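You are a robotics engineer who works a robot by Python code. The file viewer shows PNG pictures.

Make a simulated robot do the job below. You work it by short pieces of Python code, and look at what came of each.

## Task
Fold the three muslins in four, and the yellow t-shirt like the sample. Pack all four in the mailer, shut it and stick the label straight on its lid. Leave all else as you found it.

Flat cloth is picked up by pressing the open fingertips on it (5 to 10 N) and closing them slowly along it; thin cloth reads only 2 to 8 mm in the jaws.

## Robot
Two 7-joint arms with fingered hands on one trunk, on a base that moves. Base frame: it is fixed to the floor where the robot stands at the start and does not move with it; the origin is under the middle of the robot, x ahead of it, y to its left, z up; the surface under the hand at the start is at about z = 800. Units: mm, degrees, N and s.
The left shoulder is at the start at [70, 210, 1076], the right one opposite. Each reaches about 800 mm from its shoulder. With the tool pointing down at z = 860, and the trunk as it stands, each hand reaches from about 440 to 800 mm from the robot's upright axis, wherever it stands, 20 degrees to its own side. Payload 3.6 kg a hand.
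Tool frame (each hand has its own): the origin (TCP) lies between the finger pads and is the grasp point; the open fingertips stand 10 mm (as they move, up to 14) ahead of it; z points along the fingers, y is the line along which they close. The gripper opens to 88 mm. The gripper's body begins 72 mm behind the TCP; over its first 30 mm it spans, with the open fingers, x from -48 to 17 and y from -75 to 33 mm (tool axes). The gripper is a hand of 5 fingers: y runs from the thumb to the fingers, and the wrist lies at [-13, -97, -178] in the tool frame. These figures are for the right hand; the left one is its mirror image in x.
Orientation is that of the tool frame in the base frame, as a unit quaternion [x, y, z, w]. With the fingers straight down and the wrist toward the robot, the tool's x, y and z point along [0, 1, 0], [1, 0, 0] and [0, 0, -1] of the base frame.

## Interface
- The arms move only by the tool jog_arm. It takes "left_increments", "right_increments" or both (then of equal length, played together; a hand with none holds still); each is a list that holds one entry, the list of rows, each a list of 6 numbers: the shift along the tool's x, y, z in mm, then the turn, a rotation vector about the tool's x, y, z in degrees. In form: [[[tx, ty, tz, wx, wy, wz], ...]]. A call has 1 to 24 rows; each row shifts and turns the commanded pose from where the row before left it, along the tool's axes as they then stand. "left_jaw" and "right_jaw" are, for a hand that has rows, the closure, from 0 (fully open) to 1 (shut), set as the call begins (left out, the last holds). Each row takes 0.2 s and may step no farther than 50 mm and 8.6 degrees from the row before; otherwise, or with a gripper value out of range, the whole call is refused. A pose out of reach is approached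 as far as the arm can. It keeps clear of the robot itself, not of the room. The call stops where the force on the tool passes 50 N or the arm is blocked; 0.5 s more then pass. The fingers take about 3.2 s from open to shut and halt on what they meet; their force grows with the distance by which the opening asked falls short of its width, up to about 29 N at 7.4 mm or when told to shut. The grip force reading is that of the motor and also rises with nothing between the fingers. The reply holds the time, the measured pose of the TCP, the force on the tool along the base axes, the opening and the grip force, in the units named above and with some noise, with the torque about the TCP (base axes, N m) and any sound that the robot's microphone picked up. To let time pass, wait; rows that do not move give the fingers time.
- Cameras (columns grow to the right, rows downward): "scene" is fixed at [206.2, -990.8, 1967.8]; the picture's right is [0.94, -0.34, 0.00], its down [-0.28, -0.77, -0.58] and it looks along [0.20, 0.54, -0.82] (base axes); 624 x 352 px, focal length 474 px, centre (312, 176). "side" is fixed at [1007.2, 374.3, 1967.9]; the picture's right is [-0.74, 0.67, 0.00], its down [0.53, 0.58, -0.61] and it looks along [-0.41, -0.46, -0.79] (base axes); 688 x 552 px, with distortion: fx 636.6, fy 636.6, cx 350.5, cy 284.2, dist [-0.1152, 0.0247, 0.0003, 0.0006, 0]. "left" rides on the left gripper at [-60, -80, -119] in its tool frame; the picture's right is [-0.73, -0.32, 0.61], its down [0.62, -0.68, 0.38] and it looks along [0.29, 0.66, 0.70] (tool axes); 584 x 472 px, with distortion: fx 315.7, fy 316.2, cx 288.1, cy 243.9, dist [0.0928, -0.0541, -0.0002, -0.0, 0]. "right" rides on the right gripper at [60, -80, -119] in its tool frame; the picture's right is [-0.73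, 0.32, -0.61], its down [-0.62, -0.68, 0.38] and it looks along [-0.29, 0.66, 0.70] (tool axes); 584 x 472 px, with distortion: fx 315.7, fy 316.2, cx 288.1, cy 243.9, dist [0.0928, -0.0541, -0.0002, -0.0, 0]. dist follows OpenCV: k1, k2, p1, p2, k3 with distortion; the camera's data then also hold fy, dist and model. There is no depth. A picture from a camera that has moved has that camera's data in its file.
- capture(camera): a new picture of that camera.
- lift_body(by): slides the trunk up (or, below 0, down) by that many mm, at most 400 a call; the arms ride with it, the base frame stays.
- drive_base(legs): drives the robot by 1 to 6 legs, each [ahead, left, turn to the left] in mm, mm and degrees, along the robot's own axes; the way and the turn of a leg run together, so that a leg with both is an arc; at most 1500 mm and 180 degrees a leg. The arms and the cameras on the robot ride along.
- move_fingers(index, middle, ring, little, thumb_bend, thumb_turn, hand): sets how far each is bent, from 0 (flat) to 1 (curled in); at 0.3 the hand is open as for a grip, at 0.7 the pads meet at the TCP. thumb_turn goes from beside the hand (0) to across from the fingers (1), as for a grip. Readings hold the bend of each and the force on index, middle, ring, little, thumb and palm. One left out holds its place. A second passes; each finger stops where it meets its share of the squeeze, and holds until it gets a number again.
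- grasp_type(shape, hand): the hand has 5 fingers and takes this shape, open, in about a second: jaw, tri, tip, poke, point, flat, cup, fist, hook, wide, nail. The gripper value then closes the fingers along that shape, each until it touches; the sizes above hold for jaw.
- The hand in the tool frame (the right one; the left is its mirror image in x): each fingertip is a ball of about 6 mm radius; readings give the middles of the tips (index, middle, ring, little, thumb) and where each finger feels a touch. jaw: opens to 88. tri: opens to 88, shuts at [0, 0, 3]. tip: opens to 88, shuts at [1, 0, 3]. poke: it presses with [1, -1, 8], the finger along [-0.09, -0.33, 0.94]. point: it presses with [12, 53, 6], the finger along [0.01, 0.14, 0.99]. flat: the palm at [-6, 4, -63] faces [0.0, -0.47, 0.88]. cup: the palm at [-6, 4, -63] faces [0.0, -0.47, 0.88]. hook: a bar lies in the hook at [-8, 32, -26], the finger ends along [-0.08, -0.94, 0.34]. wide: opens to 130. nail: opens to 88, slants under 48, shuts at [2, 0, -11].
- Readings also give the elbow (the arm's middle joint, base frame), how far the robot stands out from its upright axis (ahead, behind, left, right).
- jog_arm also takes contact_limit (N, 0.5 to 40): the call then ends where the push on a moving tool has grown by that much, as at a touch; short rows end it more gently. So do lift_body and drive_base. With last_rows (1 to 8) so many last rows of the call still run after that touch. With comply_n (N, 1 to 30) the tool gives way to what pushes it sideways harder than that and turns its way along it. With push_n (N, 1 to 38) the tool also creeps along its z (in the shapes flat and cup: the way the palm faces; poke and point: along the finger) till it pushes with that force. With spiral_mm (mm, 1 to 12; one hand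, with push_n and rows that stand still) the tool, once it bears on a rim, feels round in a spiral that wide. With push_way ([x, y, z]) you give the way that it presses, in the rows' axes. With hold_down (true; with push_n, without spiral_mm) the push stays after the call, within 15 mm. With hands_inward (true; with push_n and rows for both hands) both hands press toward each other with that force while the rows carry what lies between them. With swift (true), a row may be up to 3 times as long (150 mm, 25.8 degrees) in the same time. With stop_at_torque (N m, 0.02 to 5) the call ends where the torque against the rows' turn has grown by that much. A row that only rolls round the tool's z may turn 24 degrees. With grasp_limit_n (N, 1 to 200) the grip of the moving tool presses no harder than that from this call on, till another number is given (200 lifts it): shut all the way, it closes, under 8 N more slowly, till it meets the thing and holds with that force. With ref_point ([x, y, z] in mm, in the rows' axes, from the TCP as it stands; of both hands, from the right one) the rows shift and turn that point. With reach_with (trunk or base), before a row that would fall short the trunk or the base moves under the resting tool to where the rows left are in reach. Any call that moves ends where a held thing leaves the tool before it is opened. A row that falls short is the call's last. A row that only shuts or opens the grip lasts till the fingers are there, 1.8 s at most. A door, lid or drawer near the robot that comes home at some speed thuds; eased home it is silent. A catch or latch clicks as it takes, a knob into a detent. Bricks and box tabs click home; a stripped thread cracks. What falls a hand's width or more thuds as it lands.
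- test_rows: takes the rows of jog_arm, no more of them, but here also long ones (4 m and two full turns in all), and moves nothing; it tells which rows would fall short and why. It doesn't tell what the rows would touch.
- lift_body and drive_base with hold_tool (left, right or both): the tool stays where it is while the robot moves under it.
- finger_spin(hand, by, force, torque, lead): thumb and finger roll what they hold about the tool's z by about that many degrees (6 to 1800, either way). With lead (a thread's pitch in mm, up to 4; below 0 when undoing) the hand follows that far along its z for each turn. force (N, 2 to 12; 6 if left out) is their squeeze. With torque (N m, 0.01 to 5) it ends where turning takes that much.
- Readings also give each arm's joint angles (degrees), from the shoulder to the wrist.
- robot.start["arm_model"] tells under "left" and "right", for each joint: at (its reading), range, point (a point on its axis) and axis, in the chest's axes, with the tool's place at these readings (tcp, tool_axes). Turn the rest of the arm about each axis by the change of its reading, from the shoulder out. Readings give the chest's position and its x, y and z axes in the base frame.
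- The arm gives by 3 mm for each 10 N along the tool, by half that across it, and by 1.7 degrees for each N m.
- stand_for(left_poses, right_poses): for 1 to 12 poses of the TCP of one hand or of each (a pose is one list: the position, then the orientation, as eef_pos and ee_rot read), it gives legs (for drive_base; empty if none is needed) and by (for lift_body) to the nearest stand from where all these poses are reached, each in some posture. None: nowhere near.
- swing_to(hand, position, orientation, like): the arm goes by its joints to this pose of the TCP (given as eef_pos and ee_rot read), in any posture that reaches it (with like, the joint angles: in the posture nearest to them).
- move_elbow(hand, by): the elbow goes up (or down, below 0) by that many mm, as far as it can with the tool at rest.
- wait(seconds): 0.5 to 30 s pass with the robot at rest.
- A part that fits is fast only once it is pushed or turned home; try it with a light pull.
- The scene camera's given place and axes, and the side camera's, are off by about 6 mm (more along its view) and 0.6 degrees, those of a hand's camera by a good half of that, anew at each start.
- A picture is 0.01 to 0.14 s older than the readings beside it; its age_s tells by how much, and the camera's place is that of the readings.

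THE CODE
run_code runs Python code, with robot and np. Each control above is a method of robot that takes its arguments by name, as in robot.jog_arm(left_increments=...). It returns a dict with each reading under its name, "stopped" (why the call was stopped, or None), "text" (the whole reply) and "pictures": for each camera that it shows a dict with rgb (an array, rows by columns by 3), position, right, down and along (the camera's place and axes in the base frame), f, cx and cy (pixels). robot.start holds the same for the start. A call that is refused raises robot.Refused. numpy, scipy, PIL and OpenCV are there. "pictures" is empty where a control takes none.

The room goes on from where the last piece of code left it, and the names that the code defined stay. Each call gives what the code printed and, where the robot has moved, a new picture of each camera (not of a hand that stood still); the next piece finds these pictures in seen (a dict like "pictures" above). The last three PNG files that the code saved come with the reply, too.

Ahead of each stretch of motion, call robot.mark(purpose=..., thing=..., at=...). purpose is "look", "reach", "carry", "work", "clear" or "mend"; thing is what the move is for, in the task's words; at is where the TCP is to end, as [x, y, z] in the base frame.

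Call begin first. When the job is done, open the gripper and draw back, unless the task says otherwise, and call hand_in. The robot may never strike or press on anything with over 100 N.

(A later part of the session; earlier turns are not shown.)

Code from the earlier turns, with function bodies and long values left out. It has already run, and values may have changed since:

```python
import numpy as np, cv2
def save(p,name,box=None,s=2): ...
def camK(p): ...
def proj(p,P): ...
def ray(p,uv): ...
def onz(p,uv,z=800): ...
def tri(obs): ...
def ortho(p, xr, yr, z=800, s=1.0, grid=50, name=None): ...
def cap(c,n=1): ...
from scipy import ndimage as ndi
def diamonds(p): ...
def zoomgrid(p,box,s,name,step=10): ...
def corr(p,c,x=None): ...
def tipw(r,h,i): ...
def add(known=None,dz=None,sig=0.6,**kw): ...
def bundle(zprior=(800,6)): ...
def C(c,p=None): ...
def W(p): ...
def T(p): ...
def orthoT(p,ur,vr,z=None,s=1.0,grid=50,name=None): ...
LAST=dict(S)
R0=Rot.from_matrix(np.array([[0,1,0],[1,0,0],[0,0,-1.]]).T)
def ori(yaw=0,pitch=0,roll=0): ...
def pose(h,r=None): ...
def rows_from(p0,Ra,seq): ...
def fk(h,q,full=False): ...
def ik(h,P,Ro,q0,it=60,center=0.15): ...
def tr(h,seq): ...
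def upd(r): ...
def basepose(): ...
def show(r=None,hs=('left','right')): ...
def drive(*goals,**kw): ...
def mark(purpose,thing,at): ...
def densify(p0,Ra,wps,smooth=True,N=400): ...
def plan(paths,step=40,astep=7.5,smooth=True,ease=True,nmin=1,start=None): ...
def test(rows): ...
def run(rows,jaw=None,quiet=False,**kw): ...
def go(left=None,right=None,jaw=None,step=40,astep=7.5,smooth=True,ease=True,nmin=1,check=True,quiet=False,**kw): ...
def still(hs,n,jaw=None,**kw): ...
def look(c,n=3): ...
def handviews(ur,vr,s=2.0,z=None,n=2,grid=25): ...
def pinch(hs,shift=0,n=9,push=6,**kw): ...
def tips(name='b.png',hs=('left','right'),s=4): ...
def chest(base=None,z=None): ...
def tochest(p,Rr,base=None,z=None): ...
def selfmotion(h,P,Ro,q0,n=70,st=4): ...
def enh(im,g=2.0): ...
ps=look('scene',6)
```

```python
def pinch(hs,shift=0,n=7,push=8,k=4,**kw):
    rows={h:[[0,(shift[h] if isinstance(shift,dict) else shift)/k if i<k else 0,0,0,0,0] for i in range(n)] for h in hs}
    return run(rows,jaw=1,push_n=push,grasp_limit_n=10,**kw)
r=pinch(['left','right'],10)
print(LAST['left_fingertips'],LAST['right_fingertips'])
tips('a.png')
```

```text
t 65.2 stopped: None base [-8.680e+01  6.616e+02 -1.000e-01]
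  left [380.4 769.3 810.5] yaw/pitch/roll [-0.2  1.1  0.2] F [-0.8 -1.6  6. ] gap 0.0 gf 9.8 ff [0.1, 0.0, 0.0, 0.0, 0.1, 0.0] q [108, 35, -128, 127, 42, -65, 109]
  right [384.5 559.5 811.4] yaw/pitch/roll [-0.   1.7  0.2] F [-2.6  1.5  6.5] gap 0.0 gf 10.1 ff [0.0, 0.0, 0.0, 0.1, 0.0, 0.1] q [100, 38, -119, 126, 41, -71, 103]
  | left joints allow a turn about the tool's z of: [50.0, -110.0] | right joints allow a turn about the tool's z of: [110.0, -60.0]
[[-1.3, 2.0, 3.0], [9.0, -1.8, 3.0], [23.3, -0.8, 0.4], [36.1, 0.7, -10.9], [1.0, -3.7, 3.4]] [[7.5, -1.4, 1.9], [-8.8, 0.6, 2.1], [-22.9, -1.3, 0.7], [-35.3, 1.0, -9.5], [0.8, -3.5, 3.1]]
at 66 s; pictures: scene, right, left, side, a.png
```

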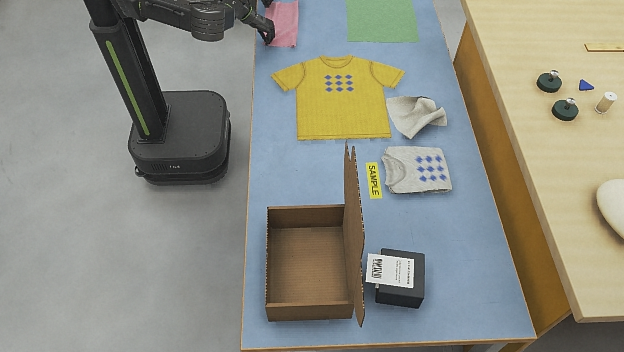

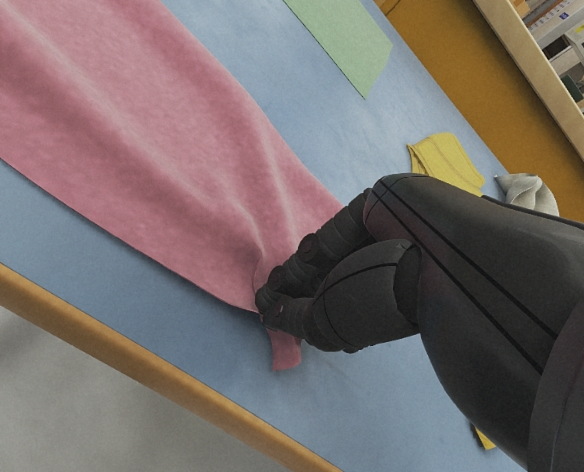

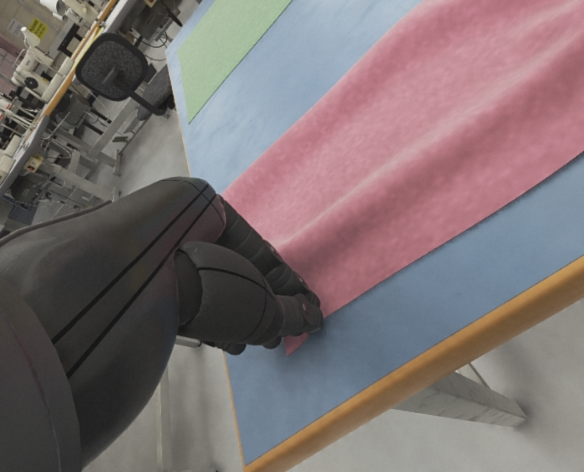

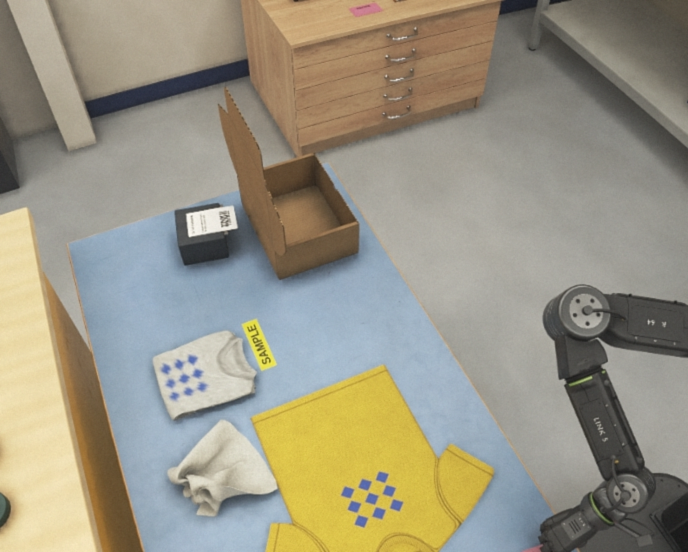

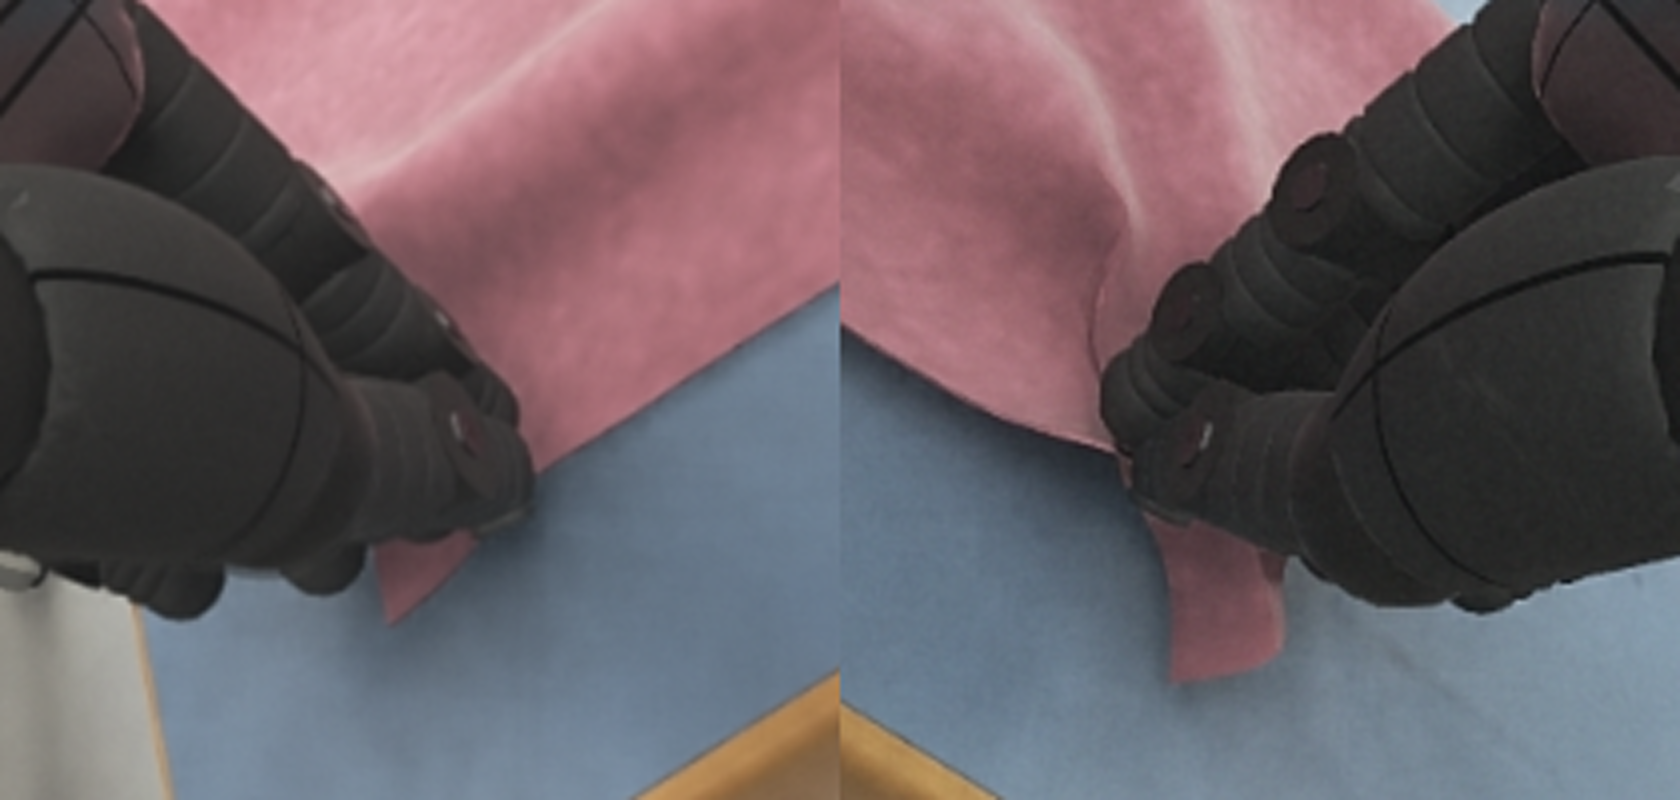

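```python
pl,pr=handviews((320,560),(500,840),2.2)
ps=look('scene',6);orthoT(ps,(320,600),(480,840),s=2,grid=25,name='c.png')
save(enh(pr['rgb'],1.5),'b.png',(0,0,400,400),3)
```

```text
at 66 s; pictures: a.png, c.png, b.png
```

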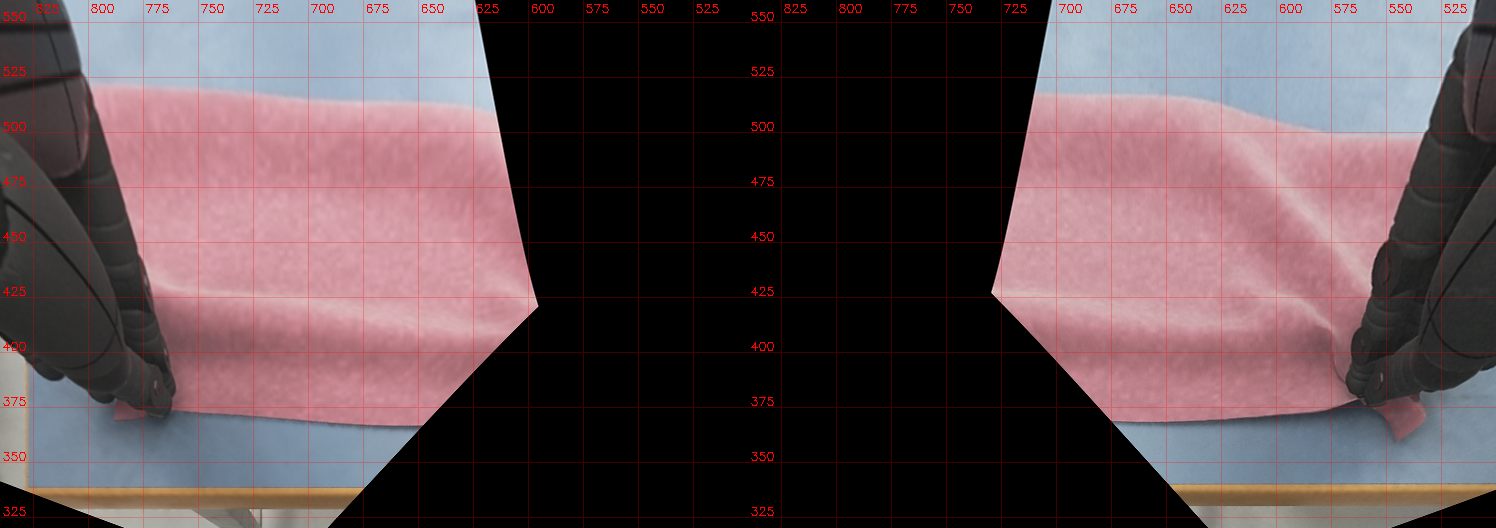

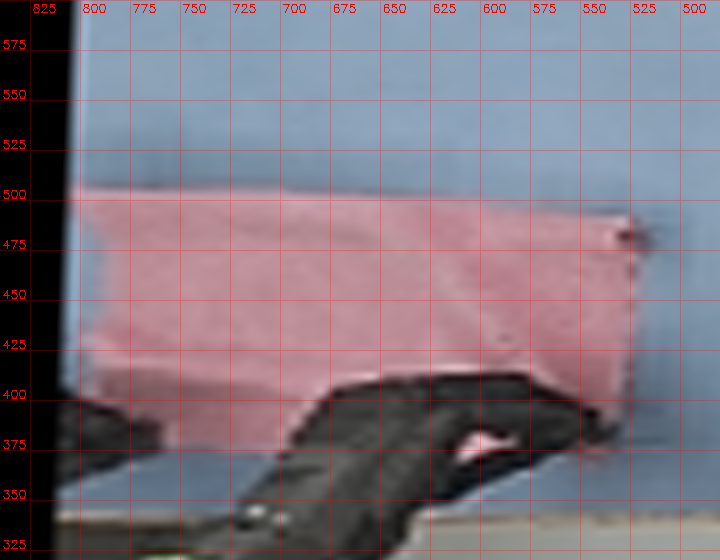

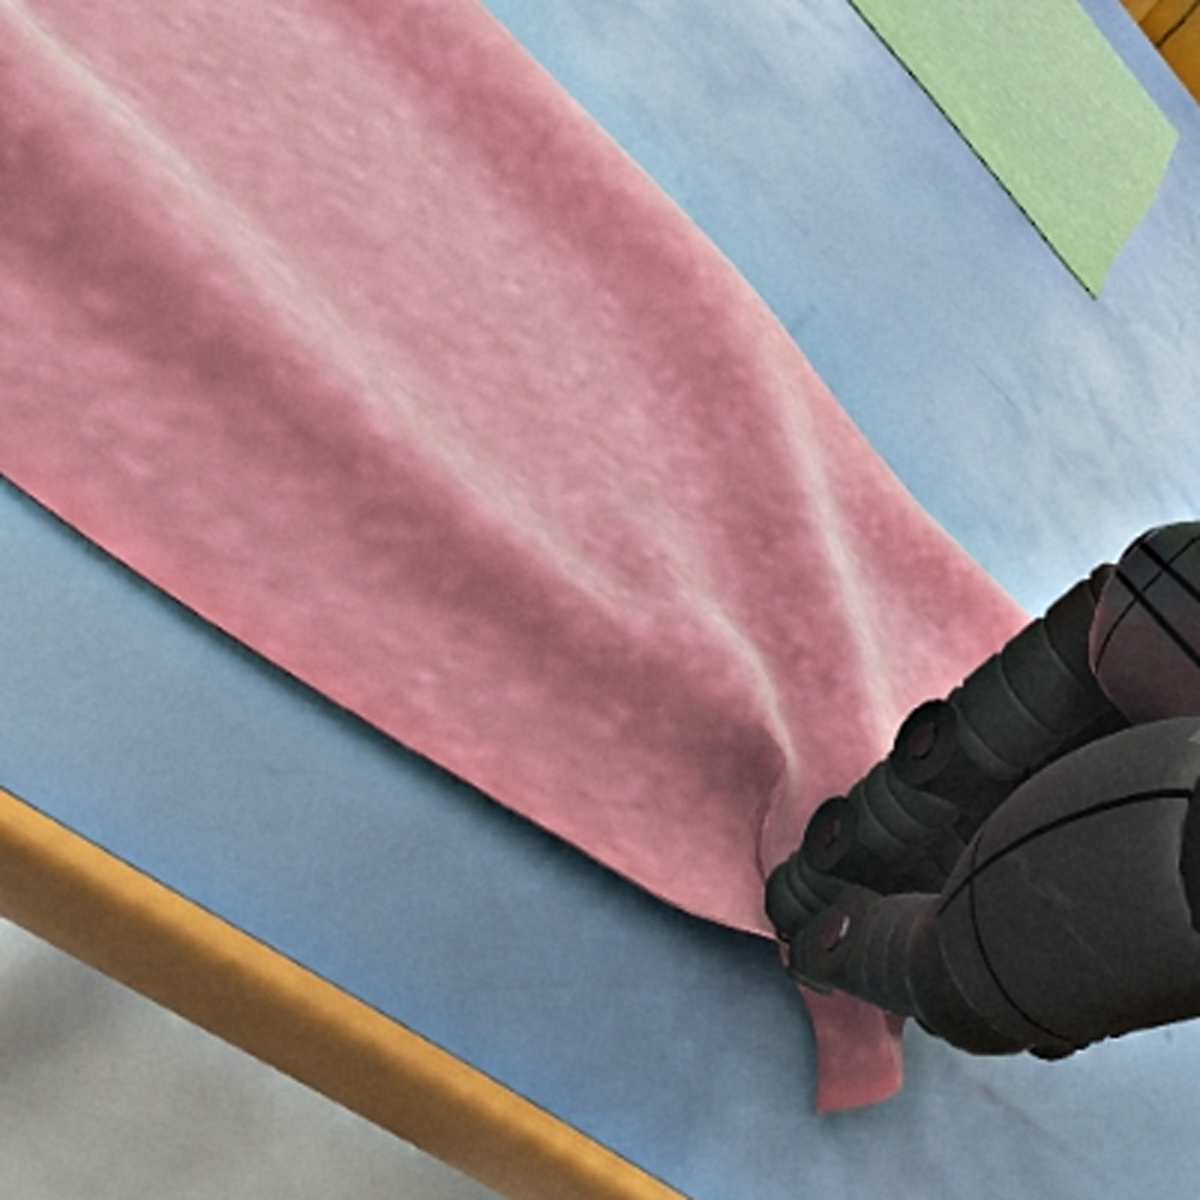

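```python
def show(r=None,hs=('left','right')):
    r=r or LAST
    print('t',r.get('t'),'stopped:',r.get('stopped'),'base',np.round(basepose(),1).tolist())
    for h in hs:
        if h+'_eef_pos' not in LAST: continue
        p,Rr=pose(h); e=(Rr*R0.inv()).as_euler('ZYX',degrees=True)
        tq=Rr.inv().apply(T(LAST[h+'_torque']))
        print(' ',h,p.round(1),'ypr',np.round([e[0],-e[1],e[2]],1),'F',T(LAST[h+'_ft_force']).round(1),'tq(tool)',tq.round(2),'gap',LAST[h+'_finger_gap'],'gf',LAST[h+'_finger_force'],'ff',LAST[h+'_finger forces'],'q',np.round(LAST[h+'_joint angles']).astype(int).tolist())
    ex=[l for l in r.get('text','').split('\n') if not l.startswith(('left_','right_','t:','trunk travel','robot x','stands out','chest','left joints','right joints'))]
    if ex: print('  |',' | '.join(ex))
show()
mark('mend','pink muslin',[428,664,811])
rows={h:[[0,2.9,0,0,0,0]]*16 for h in ('left','right')}
r=run(rows,jaw=0,push_n=4)
pl,pr=handviews((320,560),(500,840),2.2)
ps=look('scene',6);orthoT(ps,(320,600),(480,840),s=2,grid=25,name='c.png')
```

```text
t 65.2 stopped: None base [-86.8, 661.6, -0.1]
  left [380.4 769.3 810.5] ypr [-0.2  1.1  0.2] F [-0.8 -1.6  6. ] tq(tool) [-0.03 -0.01 -0.04] gap 0.0 gf 9.8 ff [0.1, 0.0, 0.0, 0.0, 0.1, 0.0] q [108, 35, -128, 127, 42, -65, 109]
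  right [384.5 559.5 811.4] ypr [-0.   1.7  0.2] F [-2.6  1.5  6.5] tq(tool) [-0.14 -0.14  0.07] gap 0.0 gf 10.1 ff [0.0, 0.0, 0.0, 0.1, 0.0, 0.1] q [100, 38, -119, 126, 41, -71, 103]
t 69.5 stopped: None base [-86.9, 661.6, -0.1]
  left [426.7 769.7 809.1] ypr [-0.3  1.6  0.4] F [-1.5 -0.6  4.4] tq(tool) [-0.23  0.12 -0.08] gap 87.8 gf 0.0 ff [0.0, 0.0, 0.0, 0.1, 0.0, 0.1] q [107, 33, -127, 117, 45, -60, 102]
  right [430.3 560.2 809.5] ypr [-0.   1.9  0. ] F [-1.9  0.4  3.7] tq(tool) [-0.27 -0.14  0.08] gap 78.8 gf 0.1 ff [0.0, 0.1, 0.1, 0.1, 0.0, 0.0] q [98, 36, -117, 116, 44, -66, 97]
at 71 s; pictures: scene, right, left, side, a.png, c.png
```

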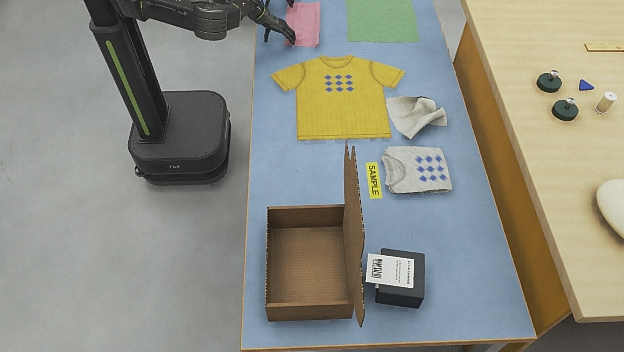

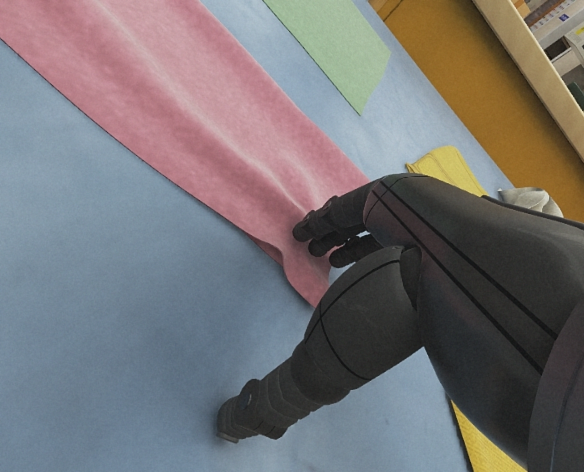

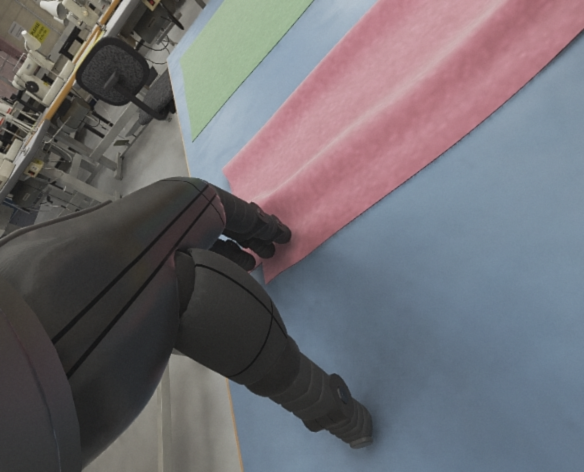

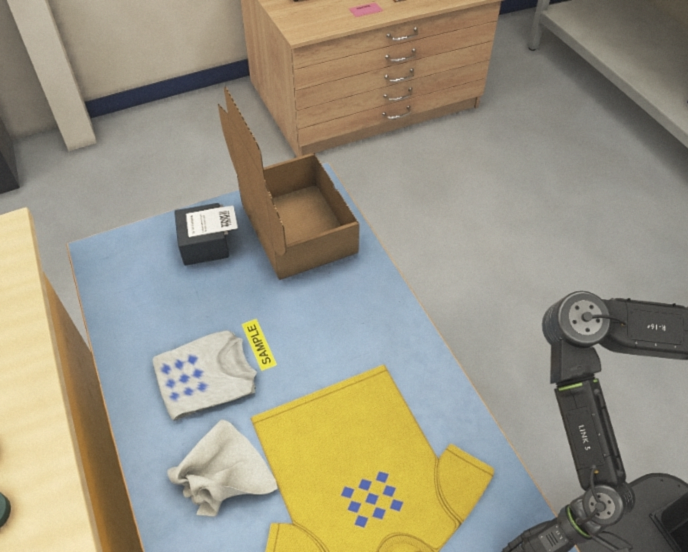

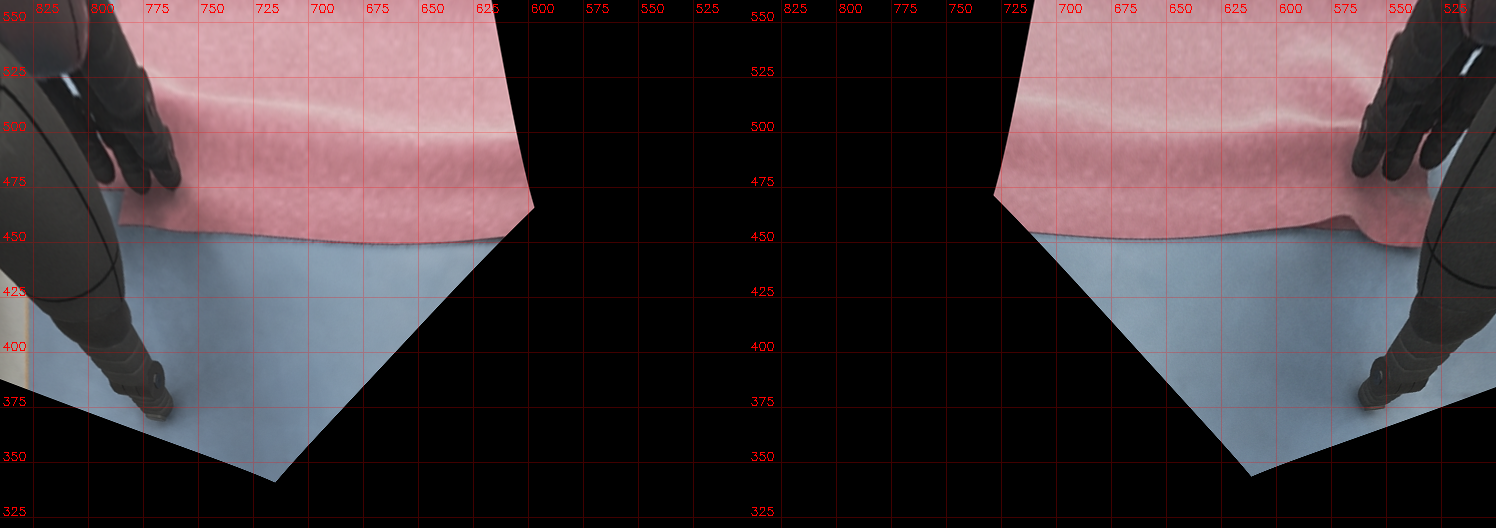

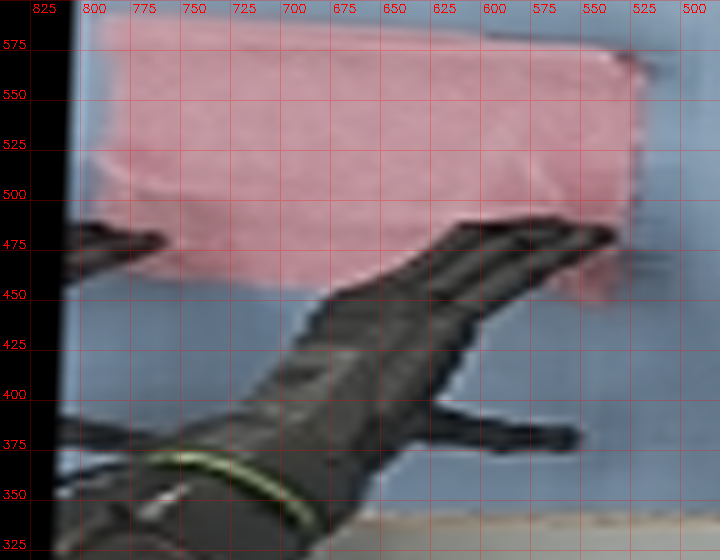

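```python
mark('mend','pink muslin',[497,664,832])
r=go(left=[([430,769.5,832],ori(0,0.5)),([503,769,836],ori(0,0.2))],right=[([433,560,832],ori(0,1)),([494,560,836],ori(0,0.5))],jaw=0.65,nmin=11)
pl,pr=handviews((420,640),(500,840),2.2)
ps=look('scene',6);orthoT(ps,(400,640),(480,840),s=2,grid=25,name='c.png')
save(np.hstack([enh(pl['rgb'],1.5)[60:440,230:584],enh(pr['rgb'],1.5)[60:440,0:354]]),'b.png',None,2.2)
```

```text
t 74.0 stopped: None base [-86.9, 661.6, -0.1]
  left [503.7 769.6 834.1] ypr [ 0.2 -0.1 -0.3] F [-0.4 -0.4  0.1] tq(tool) [-0.03  0.04 -0.04] gap 31.5 gf 0.2 ff [0.1, 0.0, 0.0, 0.1, 0.0, 0.1] q [107, 29, -124, 99, 60, -52, 86]
  right [494.6 559.1 834.3] ypr [0.1 0.4 0.1] F [-1.5  0.3 -0.2] tq(tool) [-0.18 -0.07  0.06] gap 31.5 gf 0.1 ff [0.1, 0.0, 0.0, 0.0, 0.0, 0.0] q [100, 33, -115, 101, 55, -59, 84]
at 74 s; pictures: scene, right, left, side, a.png, c.png, b.png
```

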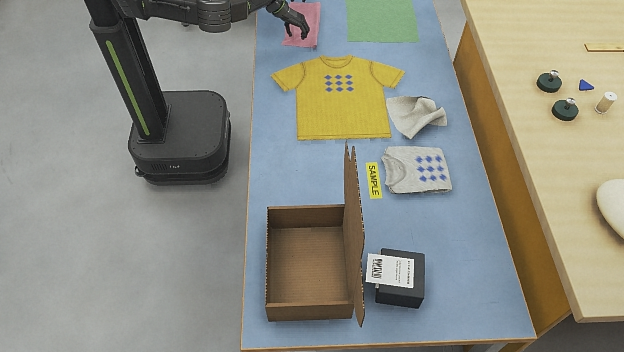

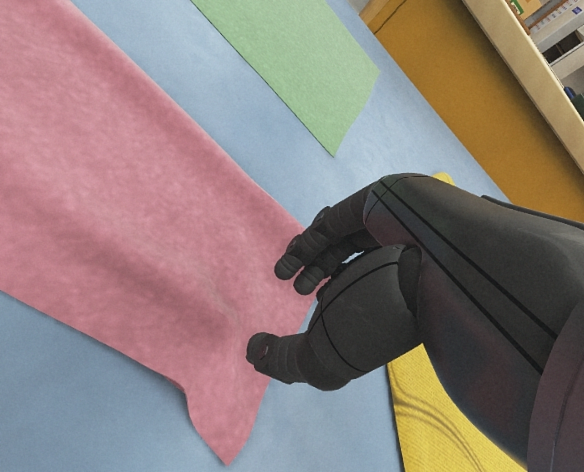

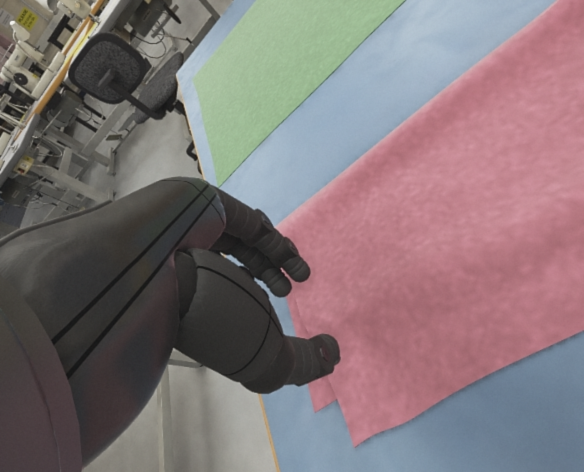

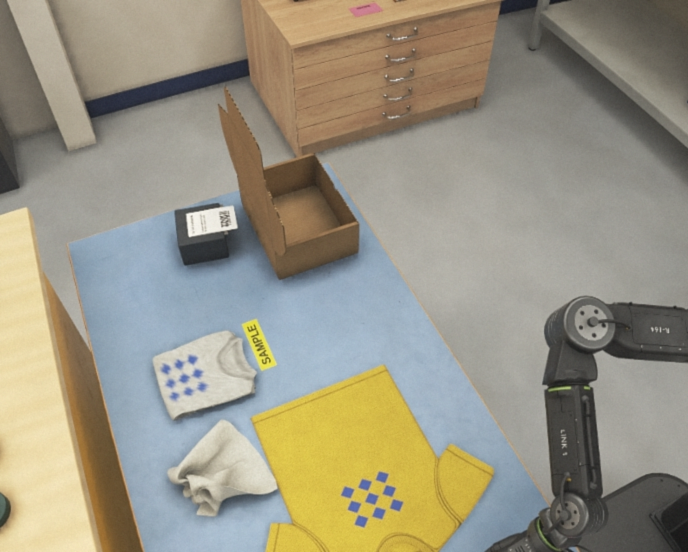

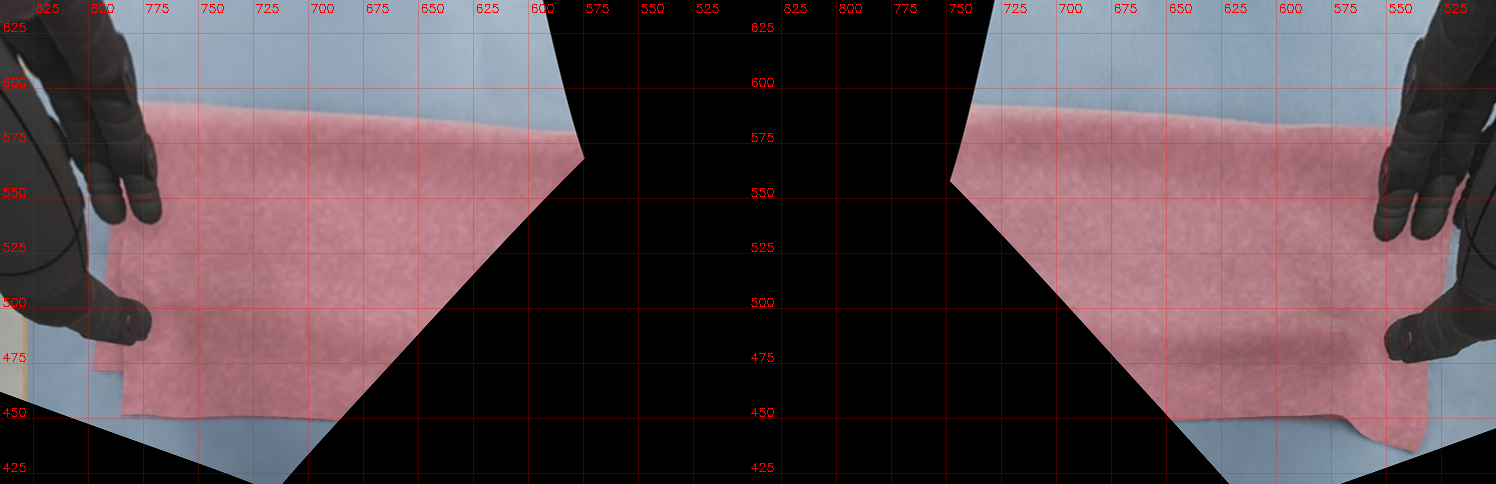

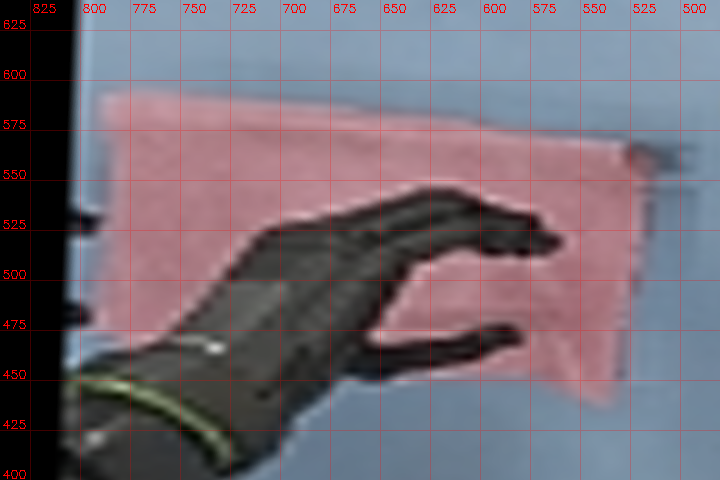

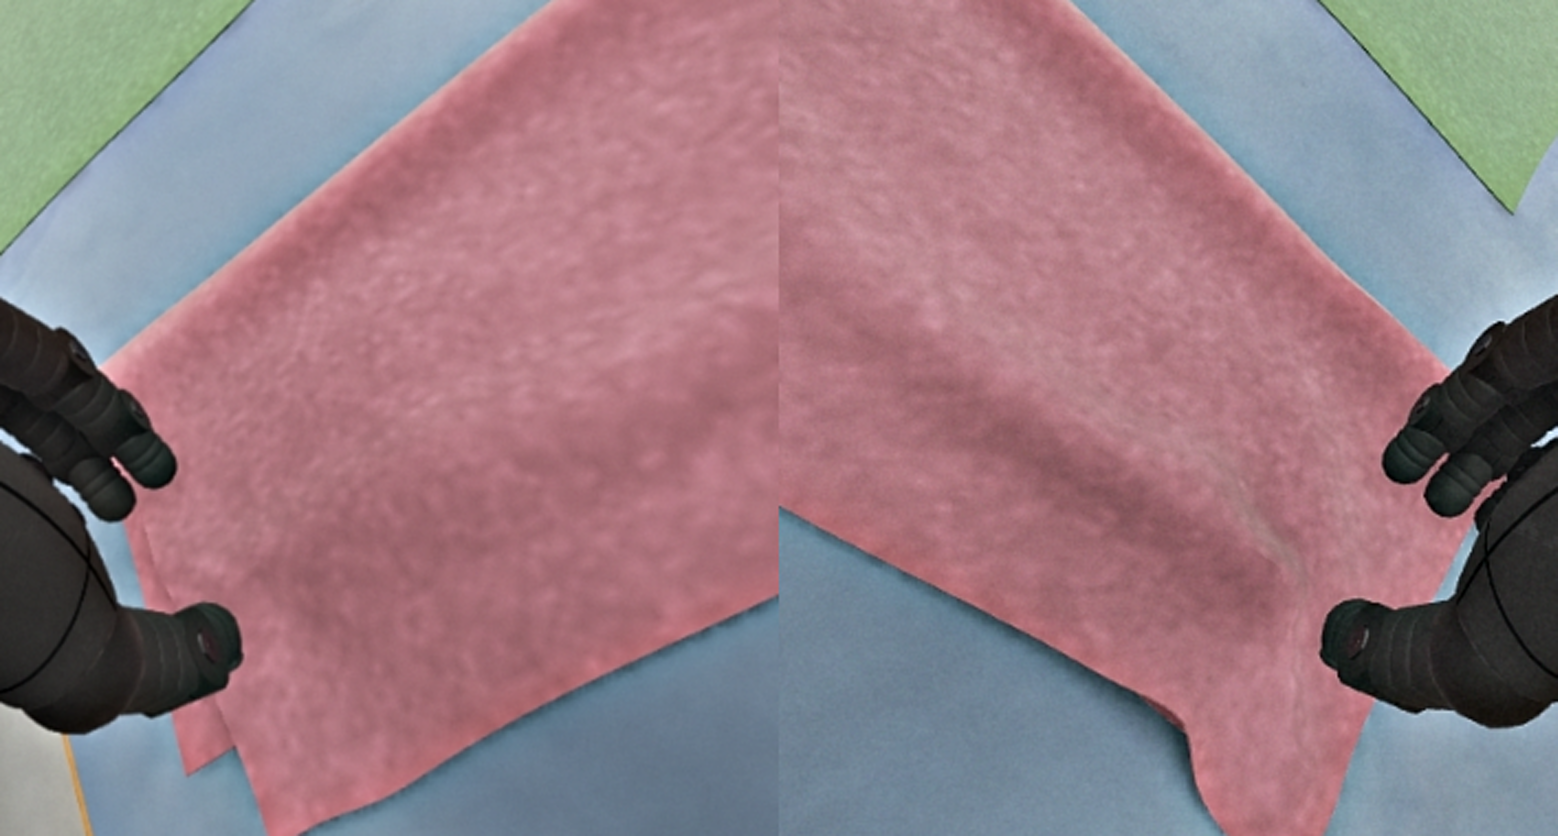

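```python
def gray(p): 
    g=p['rgb'].astype(np.float32).mean(2); return g
def sweep(pa,pb,ur,vr,zs,s=1.5,win=11,hp=4):
    sc_=[]
    for z in zs:
        ims=[]
        for p in (pa,pb):
            q=dict(p);q['rgb']=np.repeat(gray(p)[...,None],3,2)
            o=orthoT(q,ur,vr,z=z,s=s,grid=0)[...,0]; m=o>0
            o=cv2.GaussianBlur(o,(0,0),0.9*s); o=o-cv2.GaussianBlur(o,(0,0),hp*s); ims.append((o,m))
        (a,ma),(b,mb)=ims;f=lambda x:cv2.GaussianBlur(x,(0,0),win*s/2)
        n=f(a*b)/np.sqrt(f(a*a)*f(b*b)+1e-6); n[~ndi.binary_erosion(ma&mb,iterations=int(8*s))]=-1; sc_.append(n)
    sc_=np.array(sc_);return np.array(zs)[sc_.argmax(0)],sc_.max(0)
pl,pr=look('left',8),look('right',8)
zs=np.arange(798,832,1.0)
Z,Q=sweep(pl,pr,(430,620),(600,740),zs,s=1.5,win=10)
for v in (700,680,660,640):
    c=int((740-v)*1.5);print(v,[(u,int(Z[int((620-u)*1.5),c]),round(float(Q[int((620-u)*1.5),c]),1)) for u in range(450,600,10) if Q[int((620-u)*1.5),c]>0])
```

```text
700 [(520, 798, 0.2), (530, 803, 0.2), (540, 803, 0.7), (550, 825, 0.8), (560, 825, 0.8), (570, 821, 0.8), (580, 818, 0.7), (590, 814, 0.5)]
680 [(500, 805, 0.3), (510, 805, 0.4), (520, 804, 0.8), (530, 804, 0.8), (540, 804, 0.8), (550, 831, 0.9), (560, 829, 0.9), (570, 826, 0.9), (580, 819, 0.8), (590, 813, 0.6)]
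660 [(490, 808, 0.4), (500, 805, 0.4), (510, 804, 0.8), (520, 804, 0.8), (530, 804, 0.7), (540, 804, 0.8), (550, 831, 0.9), (560, 829, 0.9), (570, 823, 0.8), (580, 816, 0.7), (590, 810, 0.5)]
640 [(510, 798, 0.2), (520, 822, 0.2), (530, 803, 0.7), (540, 803, 0.7), (550, 831, 0.8), (560, 828, 0.9), (570, 820, 0.8), (580, 816, 0.8), (590, 811, 0.6)]
at 74 s; pictures: none, as the robot has not moved
```

```python
def tq(h): 
    p,Rr=pose(h); return Rr.inv().apply(T(LAST[h+'_torque']))
def fz(h): return LAST[h+'_ft_force'][2]
mark('mend','pink muslin',[473,768,811])
r=go(left=[([476,768,826],ori(0,0.2)),([473.5,768,815],ori(0,0.2))],jaw=0.74,step=12,quiet=True)
t0,f0=tq('left'),fz('left'); print(t0,f0)
r=still(['left'],5,push_n=9)
print('arm of the push (mm, + = toward fingers)',(tq('left')[0]-t0[0])/(fz('left')-f0)*-1000, LAST['left_fingertips'])
print(robot.capture(camera='left').keys())
tips('a.png',('left',))
```

```text
[ 0.01204005  0.06968019 -0.04999708] 0.3
t 76.7 stopped: None base [-86.9, 661.6, -0.1]
  left [474.1 767.9 810.3] ypr [-0.   0.4  0.1] F [-0.3  1.  10.1] tq(tool) [-0.03 -0.   -0.06] gap 23.8 gf 0.0 ff [0.0, 0.1, 0.1, 0.2, 0.0, 0.0] q [106, 30, -126, 105, 52, -54, 94]
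arm of the push (mm, + = toward fingers) 4.439878864840674 [[-4.9, 16.4, 3.7], [9.1, 17.2, 2.3], [22.7, 18.3, 1.2], [36.1, 19.3, -9.9], [-0.5, -18.7, 3.6]]
dict_keys(['stopped', 'text', 'taken', 'pictures'])
at 77 s; pictures: scene, left, side, a.png
```

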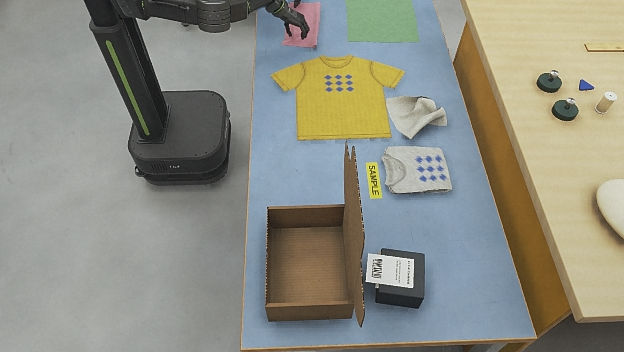

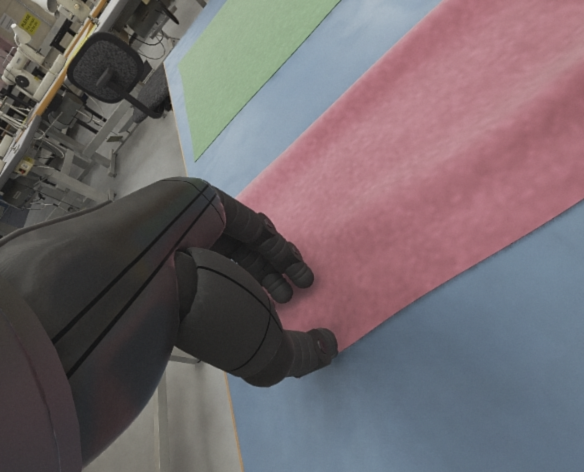

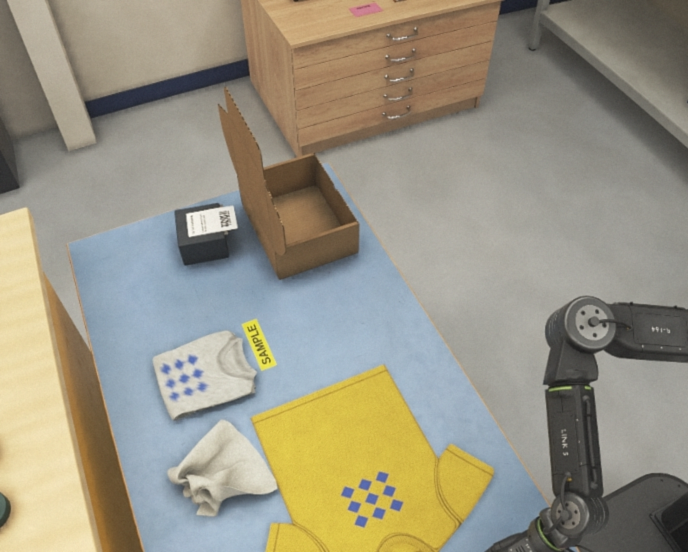

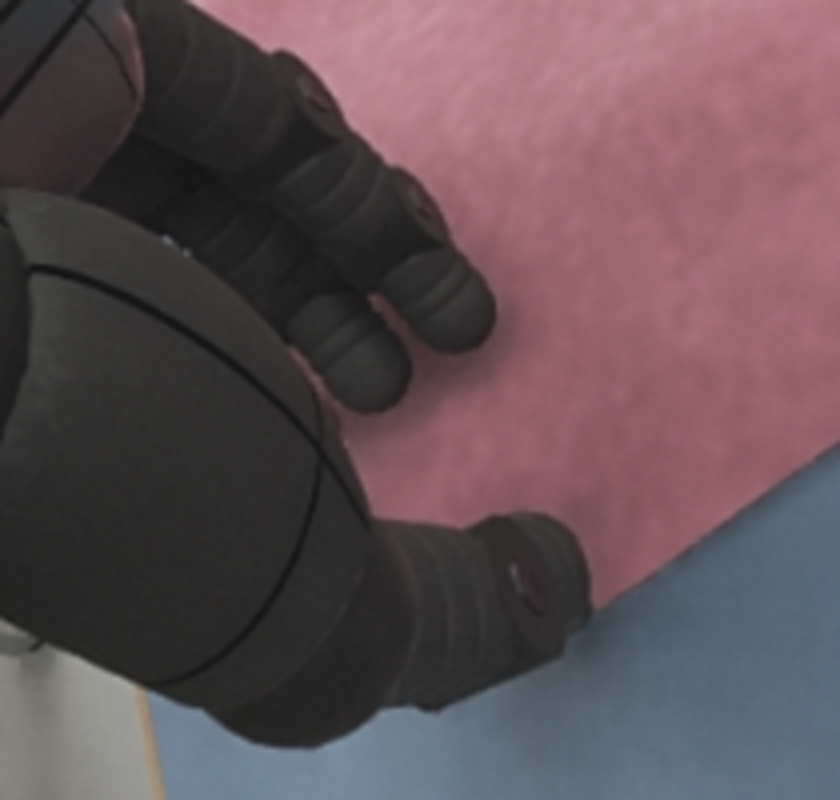

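```python
r=pinch(['left'],11,push=9)
print(LAST['left_fingertips'])
tips('a.png',('left',))
```

```text
t 78.7 stopped: None base [-86.9, 661.6, -0.1]
  left [484.3 767.3 810.2] ypr [-0.4  0.1  0.2] F [-0.6  0.8 10.7] tq(tool) [0.11 0.05 0.  ] gap 0.0 gf 10.0 ff [0.1, 0.0, 0.0, 0.1, 0.0, 0.0] q [105, 29, -126, 102, 54, -53, 92]
[[-4.7, -1.2, 2.2], [8.5, 1.5, 2.7], [22.7, -1.7, 0.0], [37.0, 0.6, -10.2], [-0.1, -12.3, 2.6]]
at 79 s; pictures: scene, left, side, a.png
```

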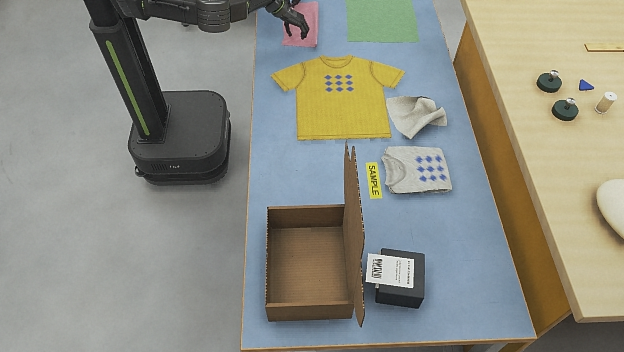

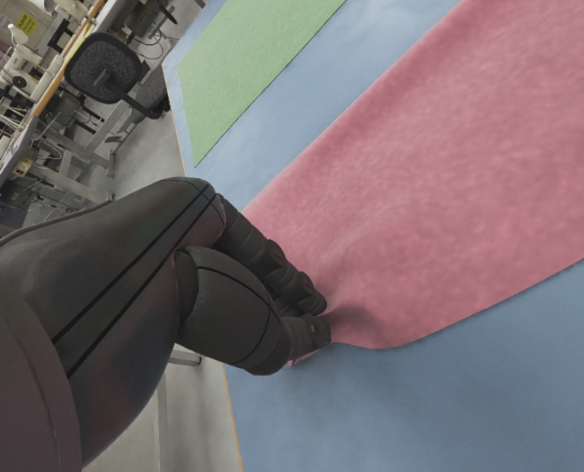

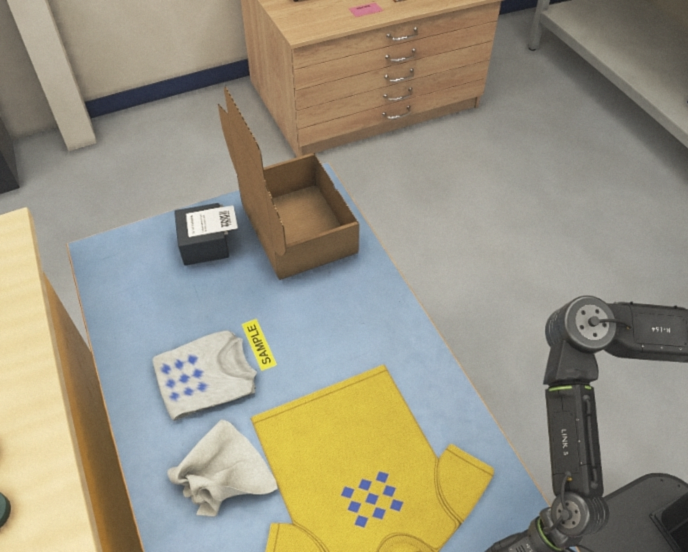

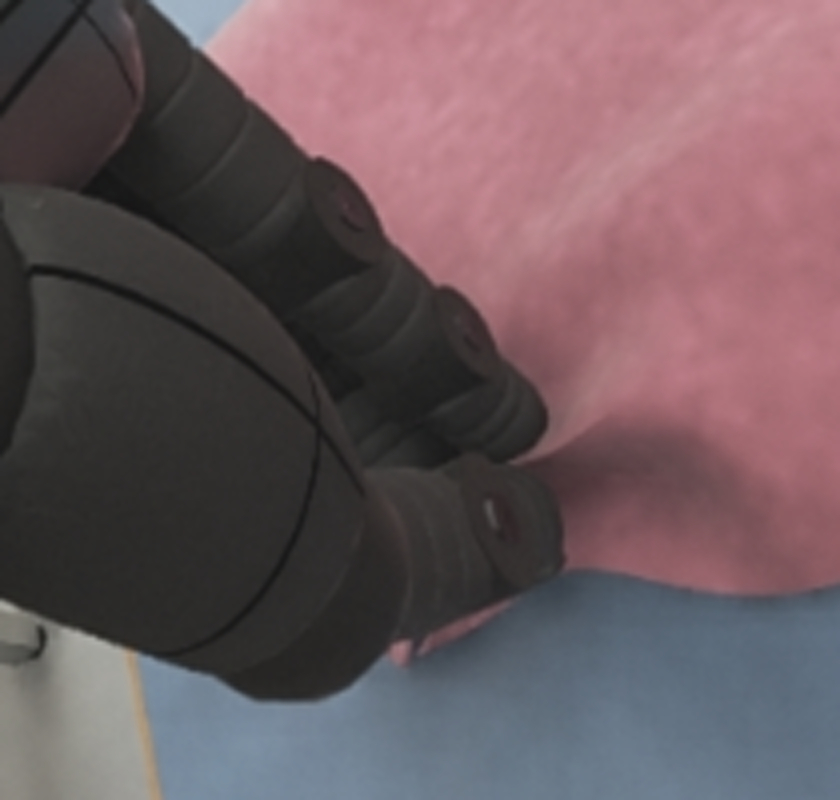

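```python
mark('mend','pink muslin',[510,770,850])
r=go(left=[([490,768,828],ori(0,0)),([508,771,850],ori(0,0))],step=10)
pl,pr=handviews((420,640),(500,840),2.2)
ps=look('scene',6);orthoT(ps,(400,640),(480,840),s=2,grid=25,name='c.png')
```

```text
t 80.7 stopped: None base [-86.9, 661.6, -0.1]
  left [508.2 771.7 845.7] ypr [ 0.2 -0.1 -0.3] F [-0.3 -0.5  0.5] tq(tool) [ 0.01  0.06 -0.02] gap 0.0 gf 10.1 ff [0.1, 0.1, 0.1, 0.0, 0.0, 0.0] q [108, 30, -123, 98, 62, -52, 84]
at 82 s; pictures: scene, left, side, a.png, c.png
```

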